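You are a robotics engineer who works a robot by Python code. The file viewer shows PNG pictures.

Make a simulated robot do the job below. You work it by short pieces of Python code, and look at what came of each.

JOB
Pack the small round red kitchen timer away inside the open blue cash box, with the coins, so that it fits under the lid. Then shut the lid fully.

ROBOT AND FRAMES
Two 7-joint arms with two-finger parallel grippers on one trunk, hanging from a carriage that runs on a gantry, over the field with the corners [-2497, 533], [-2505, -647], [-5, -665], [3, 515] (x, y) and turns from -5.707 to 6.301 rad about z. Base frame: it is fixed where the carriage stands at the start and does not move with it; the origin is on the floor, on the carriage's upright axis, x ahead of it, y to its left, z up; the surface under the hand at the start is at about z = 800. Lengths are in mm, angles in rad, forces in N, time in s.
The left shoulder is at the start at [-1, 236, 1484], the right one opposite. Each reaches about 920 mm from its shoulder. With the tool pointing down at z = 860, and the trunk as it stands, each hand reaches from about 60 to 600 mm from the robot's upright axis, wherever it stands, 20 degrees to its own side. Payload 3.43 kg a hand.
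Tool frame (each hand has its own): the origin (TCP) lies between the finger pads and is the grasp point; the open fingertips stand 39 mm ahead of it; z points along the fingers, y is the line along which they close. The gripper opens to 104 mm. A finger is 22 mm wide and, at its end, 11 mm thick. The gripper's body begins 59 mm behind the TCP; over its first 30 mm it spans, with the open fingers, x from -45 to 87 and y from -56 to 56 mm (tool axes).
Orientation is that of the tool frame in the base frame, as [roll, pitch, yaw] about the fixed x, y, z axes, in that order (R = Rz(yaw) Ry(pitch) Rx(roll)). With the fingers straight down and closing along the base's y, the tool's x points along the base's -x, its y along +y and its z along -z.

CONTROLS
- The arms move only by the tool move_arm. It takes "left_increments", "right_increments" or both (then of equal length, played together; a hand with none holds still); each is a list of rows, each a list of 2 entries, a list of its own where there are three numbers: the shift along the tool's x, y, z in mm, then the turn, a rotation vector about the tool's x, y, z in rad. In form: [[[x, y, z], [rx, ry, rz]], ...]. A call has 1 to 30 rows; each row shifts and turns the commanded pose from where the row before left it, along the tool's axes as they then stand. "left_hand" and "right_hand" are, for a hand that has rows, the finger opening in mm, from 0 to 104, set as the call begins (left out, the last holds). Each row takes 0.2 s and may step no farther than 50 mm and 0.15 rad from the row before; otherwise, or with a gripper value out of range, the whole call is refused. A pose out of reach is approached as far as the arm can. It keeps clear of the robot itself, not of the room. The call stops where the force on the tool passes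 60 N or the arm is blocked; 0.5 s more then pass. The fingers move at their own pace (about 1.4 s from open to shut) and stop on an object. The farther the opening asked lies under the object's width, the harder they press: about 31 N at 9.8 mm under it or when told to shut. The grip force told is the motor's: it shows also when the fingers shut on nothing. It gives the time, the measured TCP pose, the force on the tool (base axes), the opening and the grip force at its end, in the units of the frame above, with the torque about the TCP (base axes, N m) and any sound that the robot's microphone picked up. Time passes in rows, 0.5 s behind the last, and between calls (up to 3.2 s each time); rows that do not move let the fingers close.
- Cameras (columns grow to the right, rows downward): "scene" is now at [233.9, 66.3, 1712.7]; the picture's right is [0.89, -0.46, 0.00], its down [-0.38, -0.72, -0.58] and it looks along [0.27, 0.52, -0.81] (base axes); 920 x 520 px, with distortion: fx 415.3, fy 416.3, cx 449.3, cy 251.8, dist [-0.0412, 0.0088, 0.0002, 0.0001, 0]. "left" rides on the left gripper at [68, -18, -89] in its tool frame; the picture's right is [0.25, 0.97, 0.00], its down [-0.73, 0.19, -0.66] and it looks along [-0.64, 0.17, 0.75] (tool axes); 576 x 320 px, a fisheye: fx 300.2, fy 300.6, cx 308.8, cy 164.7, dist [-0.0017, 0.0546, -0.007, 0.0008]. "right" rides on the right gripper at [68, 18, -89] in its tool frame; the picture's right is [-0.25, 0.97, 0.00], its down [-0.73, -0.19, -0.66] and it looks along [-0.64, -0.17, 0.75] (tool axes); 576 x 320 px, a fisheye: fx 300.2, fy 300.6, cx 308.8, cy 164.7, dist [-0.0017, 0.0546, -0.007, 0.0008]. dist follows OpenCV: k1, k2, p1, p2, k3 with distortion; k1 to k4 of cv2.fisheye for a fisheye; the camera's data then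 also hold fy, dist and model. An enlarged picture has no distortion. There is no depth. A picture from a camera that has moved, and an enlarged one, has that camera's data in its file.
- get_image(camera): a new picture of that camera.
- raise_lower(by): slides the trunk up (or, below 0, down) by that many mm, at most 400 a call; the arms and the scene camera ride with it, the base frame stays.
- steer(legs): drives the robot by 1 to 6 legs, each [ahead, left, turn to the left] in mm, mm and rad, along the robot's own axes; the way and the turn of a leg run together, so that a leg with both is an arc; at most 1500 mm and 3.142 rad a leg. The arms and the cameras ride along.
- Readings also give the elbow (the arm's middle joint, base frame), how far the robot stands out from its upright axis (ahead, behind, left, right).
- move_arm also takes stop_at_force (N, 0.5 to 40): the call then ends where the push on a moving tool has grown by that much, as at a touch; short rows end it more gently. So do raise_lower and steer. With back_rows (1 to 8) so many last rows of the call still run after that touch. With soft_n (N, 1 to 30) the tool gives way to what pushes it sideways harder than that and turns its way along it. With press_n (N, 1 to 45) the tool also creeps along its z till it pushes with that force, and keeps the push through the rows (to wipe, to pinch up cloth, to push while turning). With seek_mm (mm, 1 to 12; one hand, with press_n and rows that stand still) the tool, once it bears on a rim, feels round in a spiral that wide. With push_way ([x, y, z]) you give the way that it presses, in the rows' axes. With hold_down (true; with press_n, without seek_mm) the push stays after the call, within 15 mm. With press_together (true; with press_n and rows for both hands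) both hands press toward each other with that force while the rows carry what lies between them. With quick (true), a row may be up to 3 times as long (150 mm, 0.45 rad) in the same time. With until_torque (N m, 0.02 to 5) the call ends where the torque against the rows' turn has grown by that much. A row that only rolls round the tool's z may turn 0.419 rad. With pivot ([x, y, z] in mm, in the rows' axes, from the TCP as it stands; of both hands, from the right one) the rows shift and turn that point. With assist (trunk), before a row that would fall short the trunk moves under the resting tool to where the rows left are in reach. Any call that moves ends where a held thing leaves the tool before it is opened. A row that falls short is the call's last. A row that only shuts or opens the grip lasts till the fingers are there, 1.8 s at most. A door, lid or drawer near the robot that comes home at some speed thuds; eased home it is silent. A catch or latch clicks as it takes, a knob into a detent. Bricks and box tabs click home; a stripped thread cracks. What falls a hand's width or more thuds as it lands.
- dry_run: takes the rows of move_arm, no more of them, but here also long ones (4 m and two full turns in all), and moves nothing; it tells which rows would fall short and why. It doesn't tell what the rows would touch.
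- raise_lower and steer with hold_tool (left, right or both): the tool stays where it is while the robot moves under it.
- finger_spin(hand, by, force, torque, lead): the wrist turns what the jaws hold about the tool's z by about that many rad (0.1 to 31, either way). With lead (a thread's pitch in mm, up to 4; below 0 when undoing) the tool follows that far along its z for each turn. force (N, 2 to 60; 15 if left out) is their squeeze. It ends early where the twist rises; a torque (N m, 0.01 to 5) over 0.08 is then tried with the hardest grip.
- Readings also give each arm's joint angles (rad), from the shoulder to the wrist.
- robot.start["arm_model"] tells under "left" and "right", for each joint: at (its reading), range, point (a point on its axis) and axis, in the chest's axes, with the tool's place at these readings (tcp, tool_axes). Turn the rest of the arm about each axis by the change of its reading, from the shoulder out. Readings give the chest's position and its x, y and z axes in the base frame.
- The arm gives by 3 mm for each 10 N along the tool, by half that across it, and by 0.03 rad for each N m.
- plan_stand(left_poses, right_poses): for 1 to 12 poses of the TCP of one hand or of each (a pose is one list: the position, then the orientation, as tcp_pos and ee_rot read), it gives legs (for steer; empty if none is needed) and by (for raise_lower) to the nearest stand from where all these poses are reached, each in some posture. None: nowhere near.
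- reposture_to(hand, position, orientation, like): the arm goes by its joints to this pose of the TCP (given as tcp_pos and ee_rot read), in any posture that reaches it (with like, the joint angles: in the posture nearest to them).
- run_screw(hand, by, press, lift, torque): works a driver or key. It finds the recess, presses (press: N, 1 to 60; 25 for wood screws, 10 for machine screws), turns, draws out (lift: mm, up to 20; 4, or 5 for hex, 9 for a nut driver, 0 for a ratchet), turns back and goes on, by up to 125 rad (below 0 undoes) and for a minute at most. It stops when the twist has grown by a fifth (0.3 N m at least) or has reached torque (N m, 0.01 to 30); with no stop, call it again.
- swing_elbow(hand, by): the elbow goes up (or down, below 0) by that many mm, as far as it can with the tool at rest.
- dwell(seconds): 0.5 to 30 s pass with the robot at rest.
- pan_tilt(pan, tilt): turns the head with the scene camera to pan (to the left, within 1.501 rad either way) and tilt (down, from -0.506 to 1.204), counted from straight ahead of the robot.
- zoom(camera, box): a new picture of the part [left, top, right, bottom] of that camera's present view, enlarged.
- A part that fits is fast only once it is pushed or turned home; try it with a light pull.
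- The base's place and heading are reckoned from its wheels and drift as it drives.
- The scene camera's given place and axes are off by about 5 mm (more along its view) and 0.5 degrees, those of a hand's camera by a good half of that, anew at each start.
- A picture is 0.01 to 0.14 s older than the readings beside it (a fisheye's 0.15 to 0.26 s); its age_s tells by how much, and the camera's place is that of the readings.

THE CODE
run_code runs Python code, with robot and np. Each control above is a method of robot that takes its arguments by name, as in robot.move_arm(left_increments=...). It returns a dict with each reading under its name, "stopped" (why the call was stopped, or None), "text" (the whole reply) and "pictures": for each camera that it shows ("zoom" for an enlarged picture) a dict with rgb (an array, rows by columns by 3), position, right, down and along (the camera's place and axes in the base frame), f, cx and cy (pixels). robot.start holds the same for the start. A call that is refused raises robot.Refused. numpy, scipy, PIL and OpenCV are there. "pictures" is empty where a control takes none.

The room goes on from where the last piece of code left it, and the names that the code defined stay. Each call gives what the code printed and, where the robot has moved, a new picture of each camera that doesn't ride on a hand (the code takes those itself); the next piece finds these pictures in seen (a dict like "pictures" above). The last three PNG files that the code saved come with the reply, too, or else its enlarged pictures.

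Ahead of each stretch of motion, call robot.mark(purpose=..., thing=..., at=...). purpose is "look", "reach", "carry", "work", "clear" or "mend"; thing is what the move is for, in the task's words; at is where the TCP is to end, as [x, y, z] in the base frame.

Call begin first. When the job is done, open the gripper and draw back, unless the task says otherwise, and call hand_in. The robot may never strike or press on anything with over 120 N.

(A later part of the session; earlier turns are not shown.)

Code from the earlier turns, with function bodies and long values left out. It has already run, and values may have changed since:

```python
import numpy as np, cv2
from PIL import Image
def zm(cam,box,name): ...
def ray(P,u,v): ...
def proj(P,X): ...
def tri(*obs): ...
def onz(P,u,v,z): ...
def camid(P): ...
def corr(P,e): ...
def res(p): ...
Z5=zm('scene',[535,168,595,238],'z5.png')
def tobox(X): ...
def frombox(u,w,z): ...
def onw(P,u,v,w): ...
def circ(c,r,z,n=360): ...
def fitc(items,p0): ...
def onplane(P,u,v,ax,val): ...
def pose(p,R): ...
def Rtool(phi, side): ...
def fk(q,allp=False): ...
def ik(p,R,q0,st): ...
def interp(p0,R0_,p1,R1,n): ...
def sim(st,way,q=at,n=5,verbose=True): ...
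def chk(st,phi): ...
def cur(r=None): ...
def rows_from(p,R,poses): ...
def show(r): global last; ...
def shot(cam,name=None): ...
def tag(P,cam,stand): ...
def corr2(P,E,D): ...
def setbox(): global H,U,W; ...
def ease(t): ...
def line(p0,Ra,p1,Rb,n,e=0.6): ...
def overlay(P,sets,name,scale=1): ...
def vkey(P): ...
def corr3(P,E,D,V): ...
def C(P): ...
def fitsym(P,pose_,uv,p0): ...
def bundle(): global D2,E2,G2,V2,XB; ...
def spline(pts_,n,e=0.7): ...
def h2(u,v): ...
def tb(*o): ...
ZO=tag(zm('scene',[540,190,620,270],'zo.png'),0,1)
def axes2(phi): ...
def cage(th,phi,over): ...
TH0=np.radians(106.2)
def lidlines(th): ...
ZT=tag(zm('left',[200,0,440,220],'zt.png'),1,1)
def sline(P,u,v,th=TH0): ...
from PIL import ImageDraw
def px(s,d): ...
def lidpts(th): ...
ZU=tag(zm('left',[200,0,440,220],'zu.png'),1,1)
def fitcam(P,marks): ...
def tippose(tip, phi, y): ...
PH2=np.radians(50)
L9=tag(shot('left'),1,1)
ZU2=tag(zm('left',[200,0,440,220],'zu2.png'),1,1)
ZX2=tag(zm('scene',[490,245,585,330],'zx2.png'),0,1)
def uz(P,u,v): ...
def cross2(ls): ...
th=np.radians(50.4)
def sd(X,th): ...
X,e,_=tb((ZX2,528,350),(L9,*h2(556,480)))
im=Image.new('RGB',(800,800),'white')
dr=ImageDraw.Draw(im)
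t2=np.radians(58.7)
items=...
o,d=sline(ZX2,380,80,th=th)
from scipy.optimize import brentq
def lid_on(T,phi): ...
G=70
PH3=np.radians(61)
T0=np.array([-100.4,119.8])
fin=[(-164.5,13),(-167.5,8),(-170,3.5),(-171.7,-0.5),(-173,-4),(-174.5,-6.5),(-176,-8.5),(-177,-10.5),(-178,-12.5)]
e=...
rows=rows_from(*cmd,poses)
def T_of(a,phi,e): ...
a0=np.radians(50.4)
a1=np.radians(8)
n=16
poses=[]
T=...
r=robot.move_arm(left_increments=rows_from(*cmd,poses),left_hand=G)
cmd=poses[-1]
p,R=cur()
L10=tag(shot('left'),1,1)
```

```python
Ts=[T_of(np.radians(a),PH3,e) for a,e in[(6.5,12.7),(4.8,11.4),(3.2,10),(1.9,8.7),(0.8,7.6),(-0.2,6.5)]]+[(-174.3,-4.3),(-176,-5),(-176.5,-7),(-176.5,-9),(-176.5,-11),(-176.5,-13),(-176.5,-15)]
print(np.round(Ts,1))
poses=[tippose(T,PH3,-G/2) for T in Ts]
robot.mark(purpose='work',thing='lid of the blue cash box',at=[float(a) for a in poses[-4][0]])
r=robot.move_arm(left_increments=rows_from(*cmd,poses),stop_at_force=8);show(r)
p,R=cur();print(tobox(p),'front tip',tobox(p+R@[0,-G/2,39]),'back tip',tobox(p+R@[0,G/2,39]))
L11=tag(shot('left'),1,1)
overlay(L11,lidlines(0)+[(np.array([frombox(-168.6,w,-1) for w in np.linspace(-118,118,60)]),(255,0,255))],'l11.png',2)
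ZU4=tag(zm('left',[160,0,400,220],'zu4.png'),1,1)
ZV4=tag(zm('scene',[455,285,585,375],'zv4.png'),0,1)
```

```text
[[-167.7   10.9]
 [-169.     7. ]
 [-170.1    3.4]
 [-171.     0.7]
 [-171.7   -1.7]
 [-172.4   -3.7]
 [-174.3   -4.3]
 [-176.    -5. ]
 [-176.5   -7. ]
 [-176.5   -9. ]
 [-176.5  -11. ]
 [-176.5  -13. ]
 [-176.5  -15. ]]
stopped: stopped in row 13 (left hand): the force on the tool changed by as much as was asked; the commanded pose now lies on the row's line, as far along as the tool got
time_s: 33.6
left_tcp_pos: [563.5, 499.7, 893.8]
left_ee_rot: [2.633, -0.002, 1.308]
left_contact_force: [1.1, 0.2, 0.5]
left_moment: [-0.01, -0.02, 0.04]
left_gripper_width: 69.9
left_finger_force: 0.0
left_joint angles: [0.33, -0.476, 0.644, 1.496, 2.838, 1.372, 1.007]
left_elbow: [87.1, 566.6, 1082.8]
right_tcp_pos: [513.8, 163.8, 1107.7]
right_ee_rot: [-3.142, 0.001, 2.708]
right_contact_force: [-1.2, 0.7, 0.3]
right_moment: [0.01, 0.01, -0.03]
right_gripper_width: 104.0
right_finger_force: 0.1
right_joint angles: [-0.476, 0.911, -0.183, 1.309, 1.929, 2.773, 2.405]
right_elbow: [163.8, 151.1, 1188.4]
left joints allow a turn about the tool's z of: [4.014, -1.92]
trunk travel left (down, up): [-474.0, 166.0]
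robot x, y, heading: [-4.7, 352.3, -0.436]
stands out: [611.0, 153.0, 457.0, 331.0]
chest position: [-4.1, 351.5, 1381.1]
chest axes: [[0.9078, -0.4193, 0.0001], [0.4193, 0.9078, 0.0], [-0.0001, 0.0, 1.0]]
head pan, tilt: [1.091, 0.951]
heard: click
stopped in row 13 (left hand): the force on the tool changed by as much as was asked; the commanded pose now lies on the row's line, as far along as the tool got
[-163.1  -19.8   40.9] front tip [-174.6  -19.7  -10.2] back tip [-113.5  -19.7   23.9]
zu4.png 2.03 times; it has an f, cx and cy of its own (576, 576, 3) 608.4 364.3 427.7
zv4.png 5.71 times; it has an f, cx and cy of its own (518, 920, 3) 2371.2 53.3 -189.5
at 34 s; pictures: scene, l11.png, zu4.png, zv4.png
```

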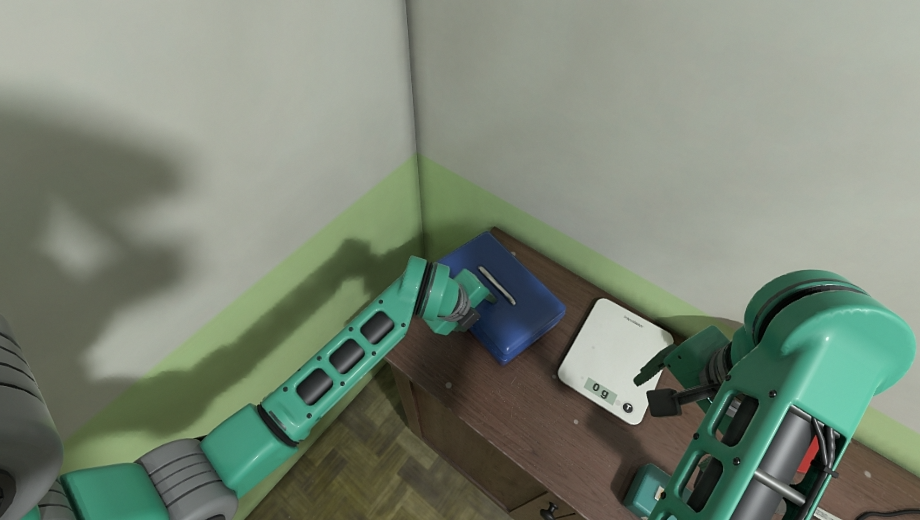

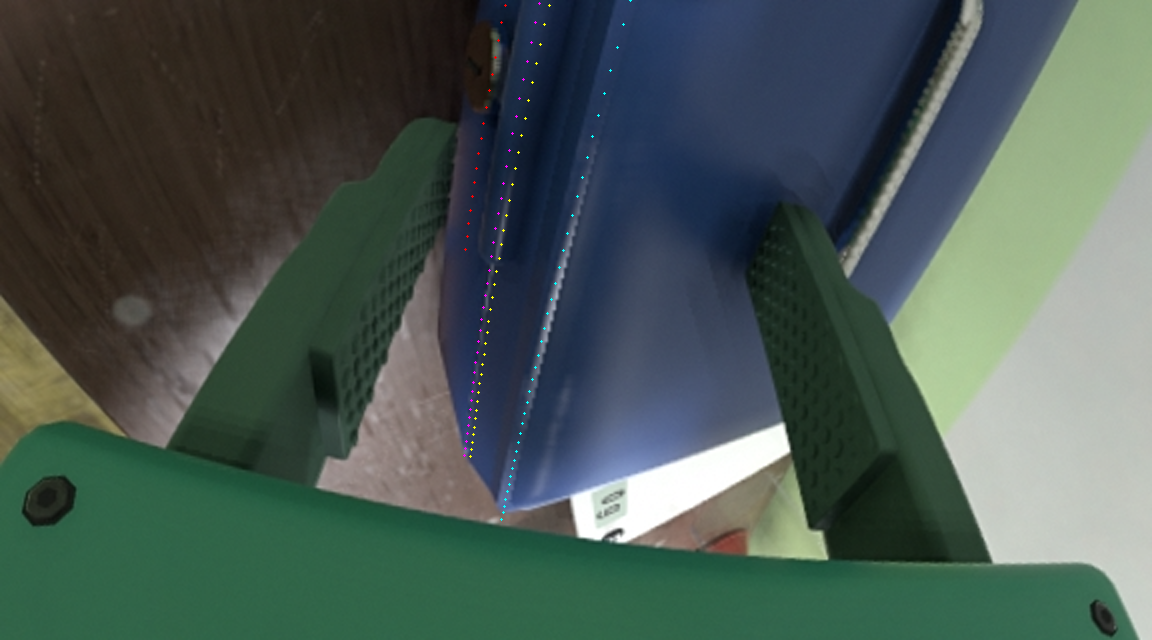

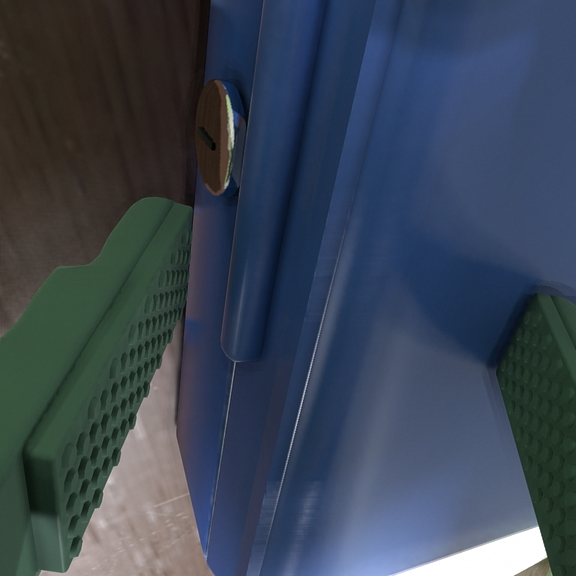

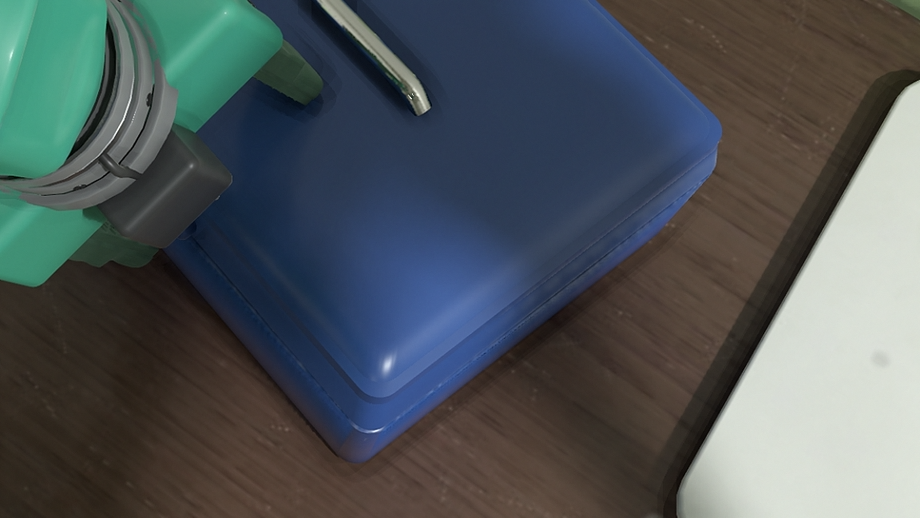

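```python
p,R=cur()
tgt=p+R@np.array([0,-12,-125.])
robot.mark(purpose='clear',thing='lid of the blue cash box',at=[float(a) for a in tgt])
r=robot.move_arm(left_increments=rows_from(p,R,line(p,R,tgt,R,6,0.5)),left_hand=104);show(r)
L12=tag(shot('left'),1,1)
overlay(L12,lidlines(0)+[(np.array([frombox(-168.6,w,-1) for w in np.linspace(-118,118,60)]),(255,0,255)),(np.array([XB[k] for k in ('spot','lock','sp2','sp3','T')]),(0,255,0))],'l12.png',2)
ZU5=tag(zm('left',[230,0,400,170],'zu5.png'),1,1)
ZV5=tag(zm('scene',[420,220,600,375],'zv5.png'),0,1)
```

```text
stopped: None
time_s: 35.2
left_tcp_pos: [493.8, 518.8, 997.8]
left_ee_rot: [2.639, -0.001, 1.307]
left_contact_force: [0.1, 0.2, 0.6]
left_moment: [0.01, -0.01, 0.01]
left_gripper_width: 104.0
left_finger_force: 0.0
left_joint angles: [0.368, -0.761, 0.796, 1.871, 2.724, 1.693, 0.866]
left_elbow: [26.5, 568.4, 1098.5]
right_tcp_pos: [513.7, 163.8, 1107.7]
right_ee_rot: [-3.142, 0.001, 2.708]
right_contact_force: [-1.0, 0.5, -0.7]
right_moment: [0.0, -0.01, -0.01]
right_gripper_width: 104.0
right_finger_force: 0.1
right_joint angles: [-0.476, 0.916, -0.18, 1.311, 1.892, 2.812, 2.368]
right_elbow: [163.0, 147.4, 1181.1]
left joints allow a turn about the tool's z of: [3.84, -2.094]
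trunk travel left (down, up): [-468.0, 172.0]
robot x, y, heading: [-4.7, 352.3, -0.436]
stands out: [611.0, 191.0, 445.0, 331.0]
chest position: [-3.7, 351.1, 1374.6]
chest axes: [[0.9079, -0.4193, -0.0001], [0.4193, 0.9079, 0.0], [0.0001, 0.0, 1.0]]
head pan, tilt: [1.091, 0.951]
zu5.png 2.97 times; it has an f, cx and cy of its own (576, 576, 3) 892.2 265.7 559.2
zv5.png 3.32 times; it has an f, cx and cy of its own (518, 920, 3) 1378.6 256.5 105.9
at 35 s; pictures: scene, l12.png, zu5.png, zv5.png
```

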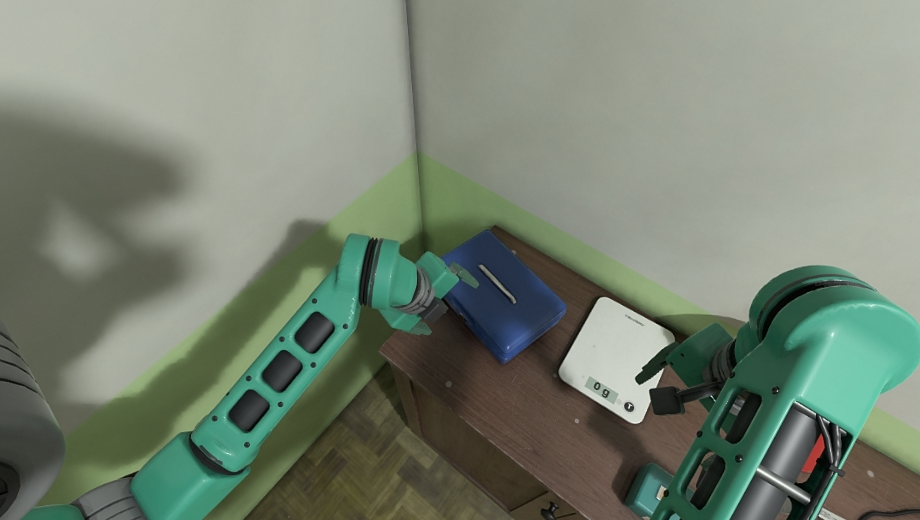

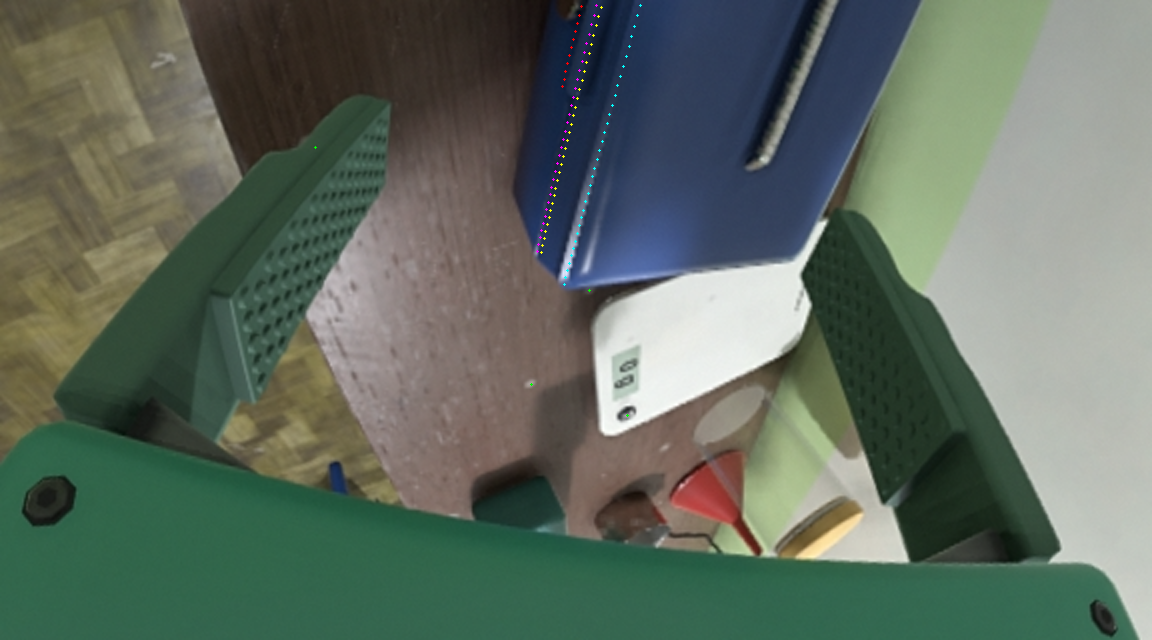

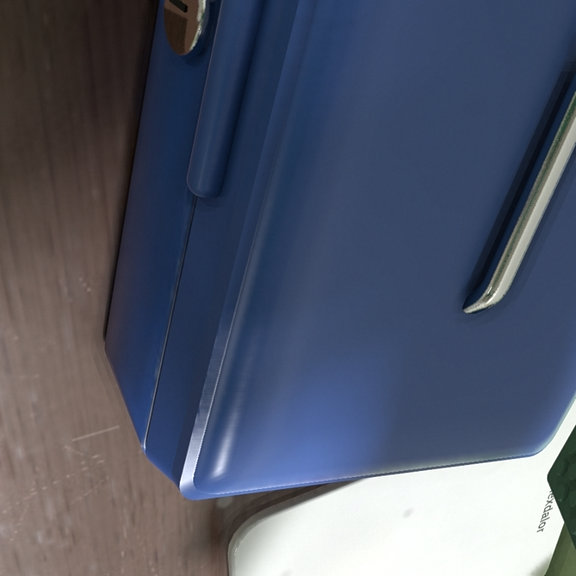

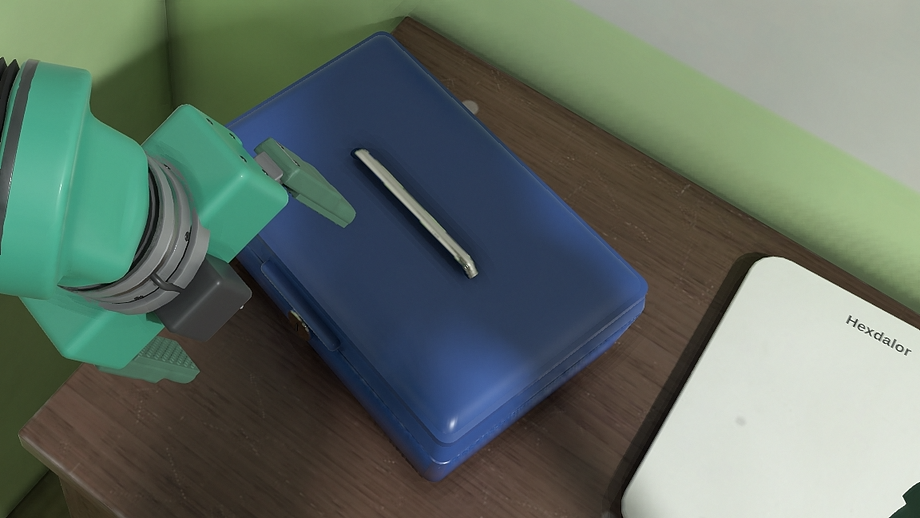

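Request:
hand_in()

```text
Handed in.
```

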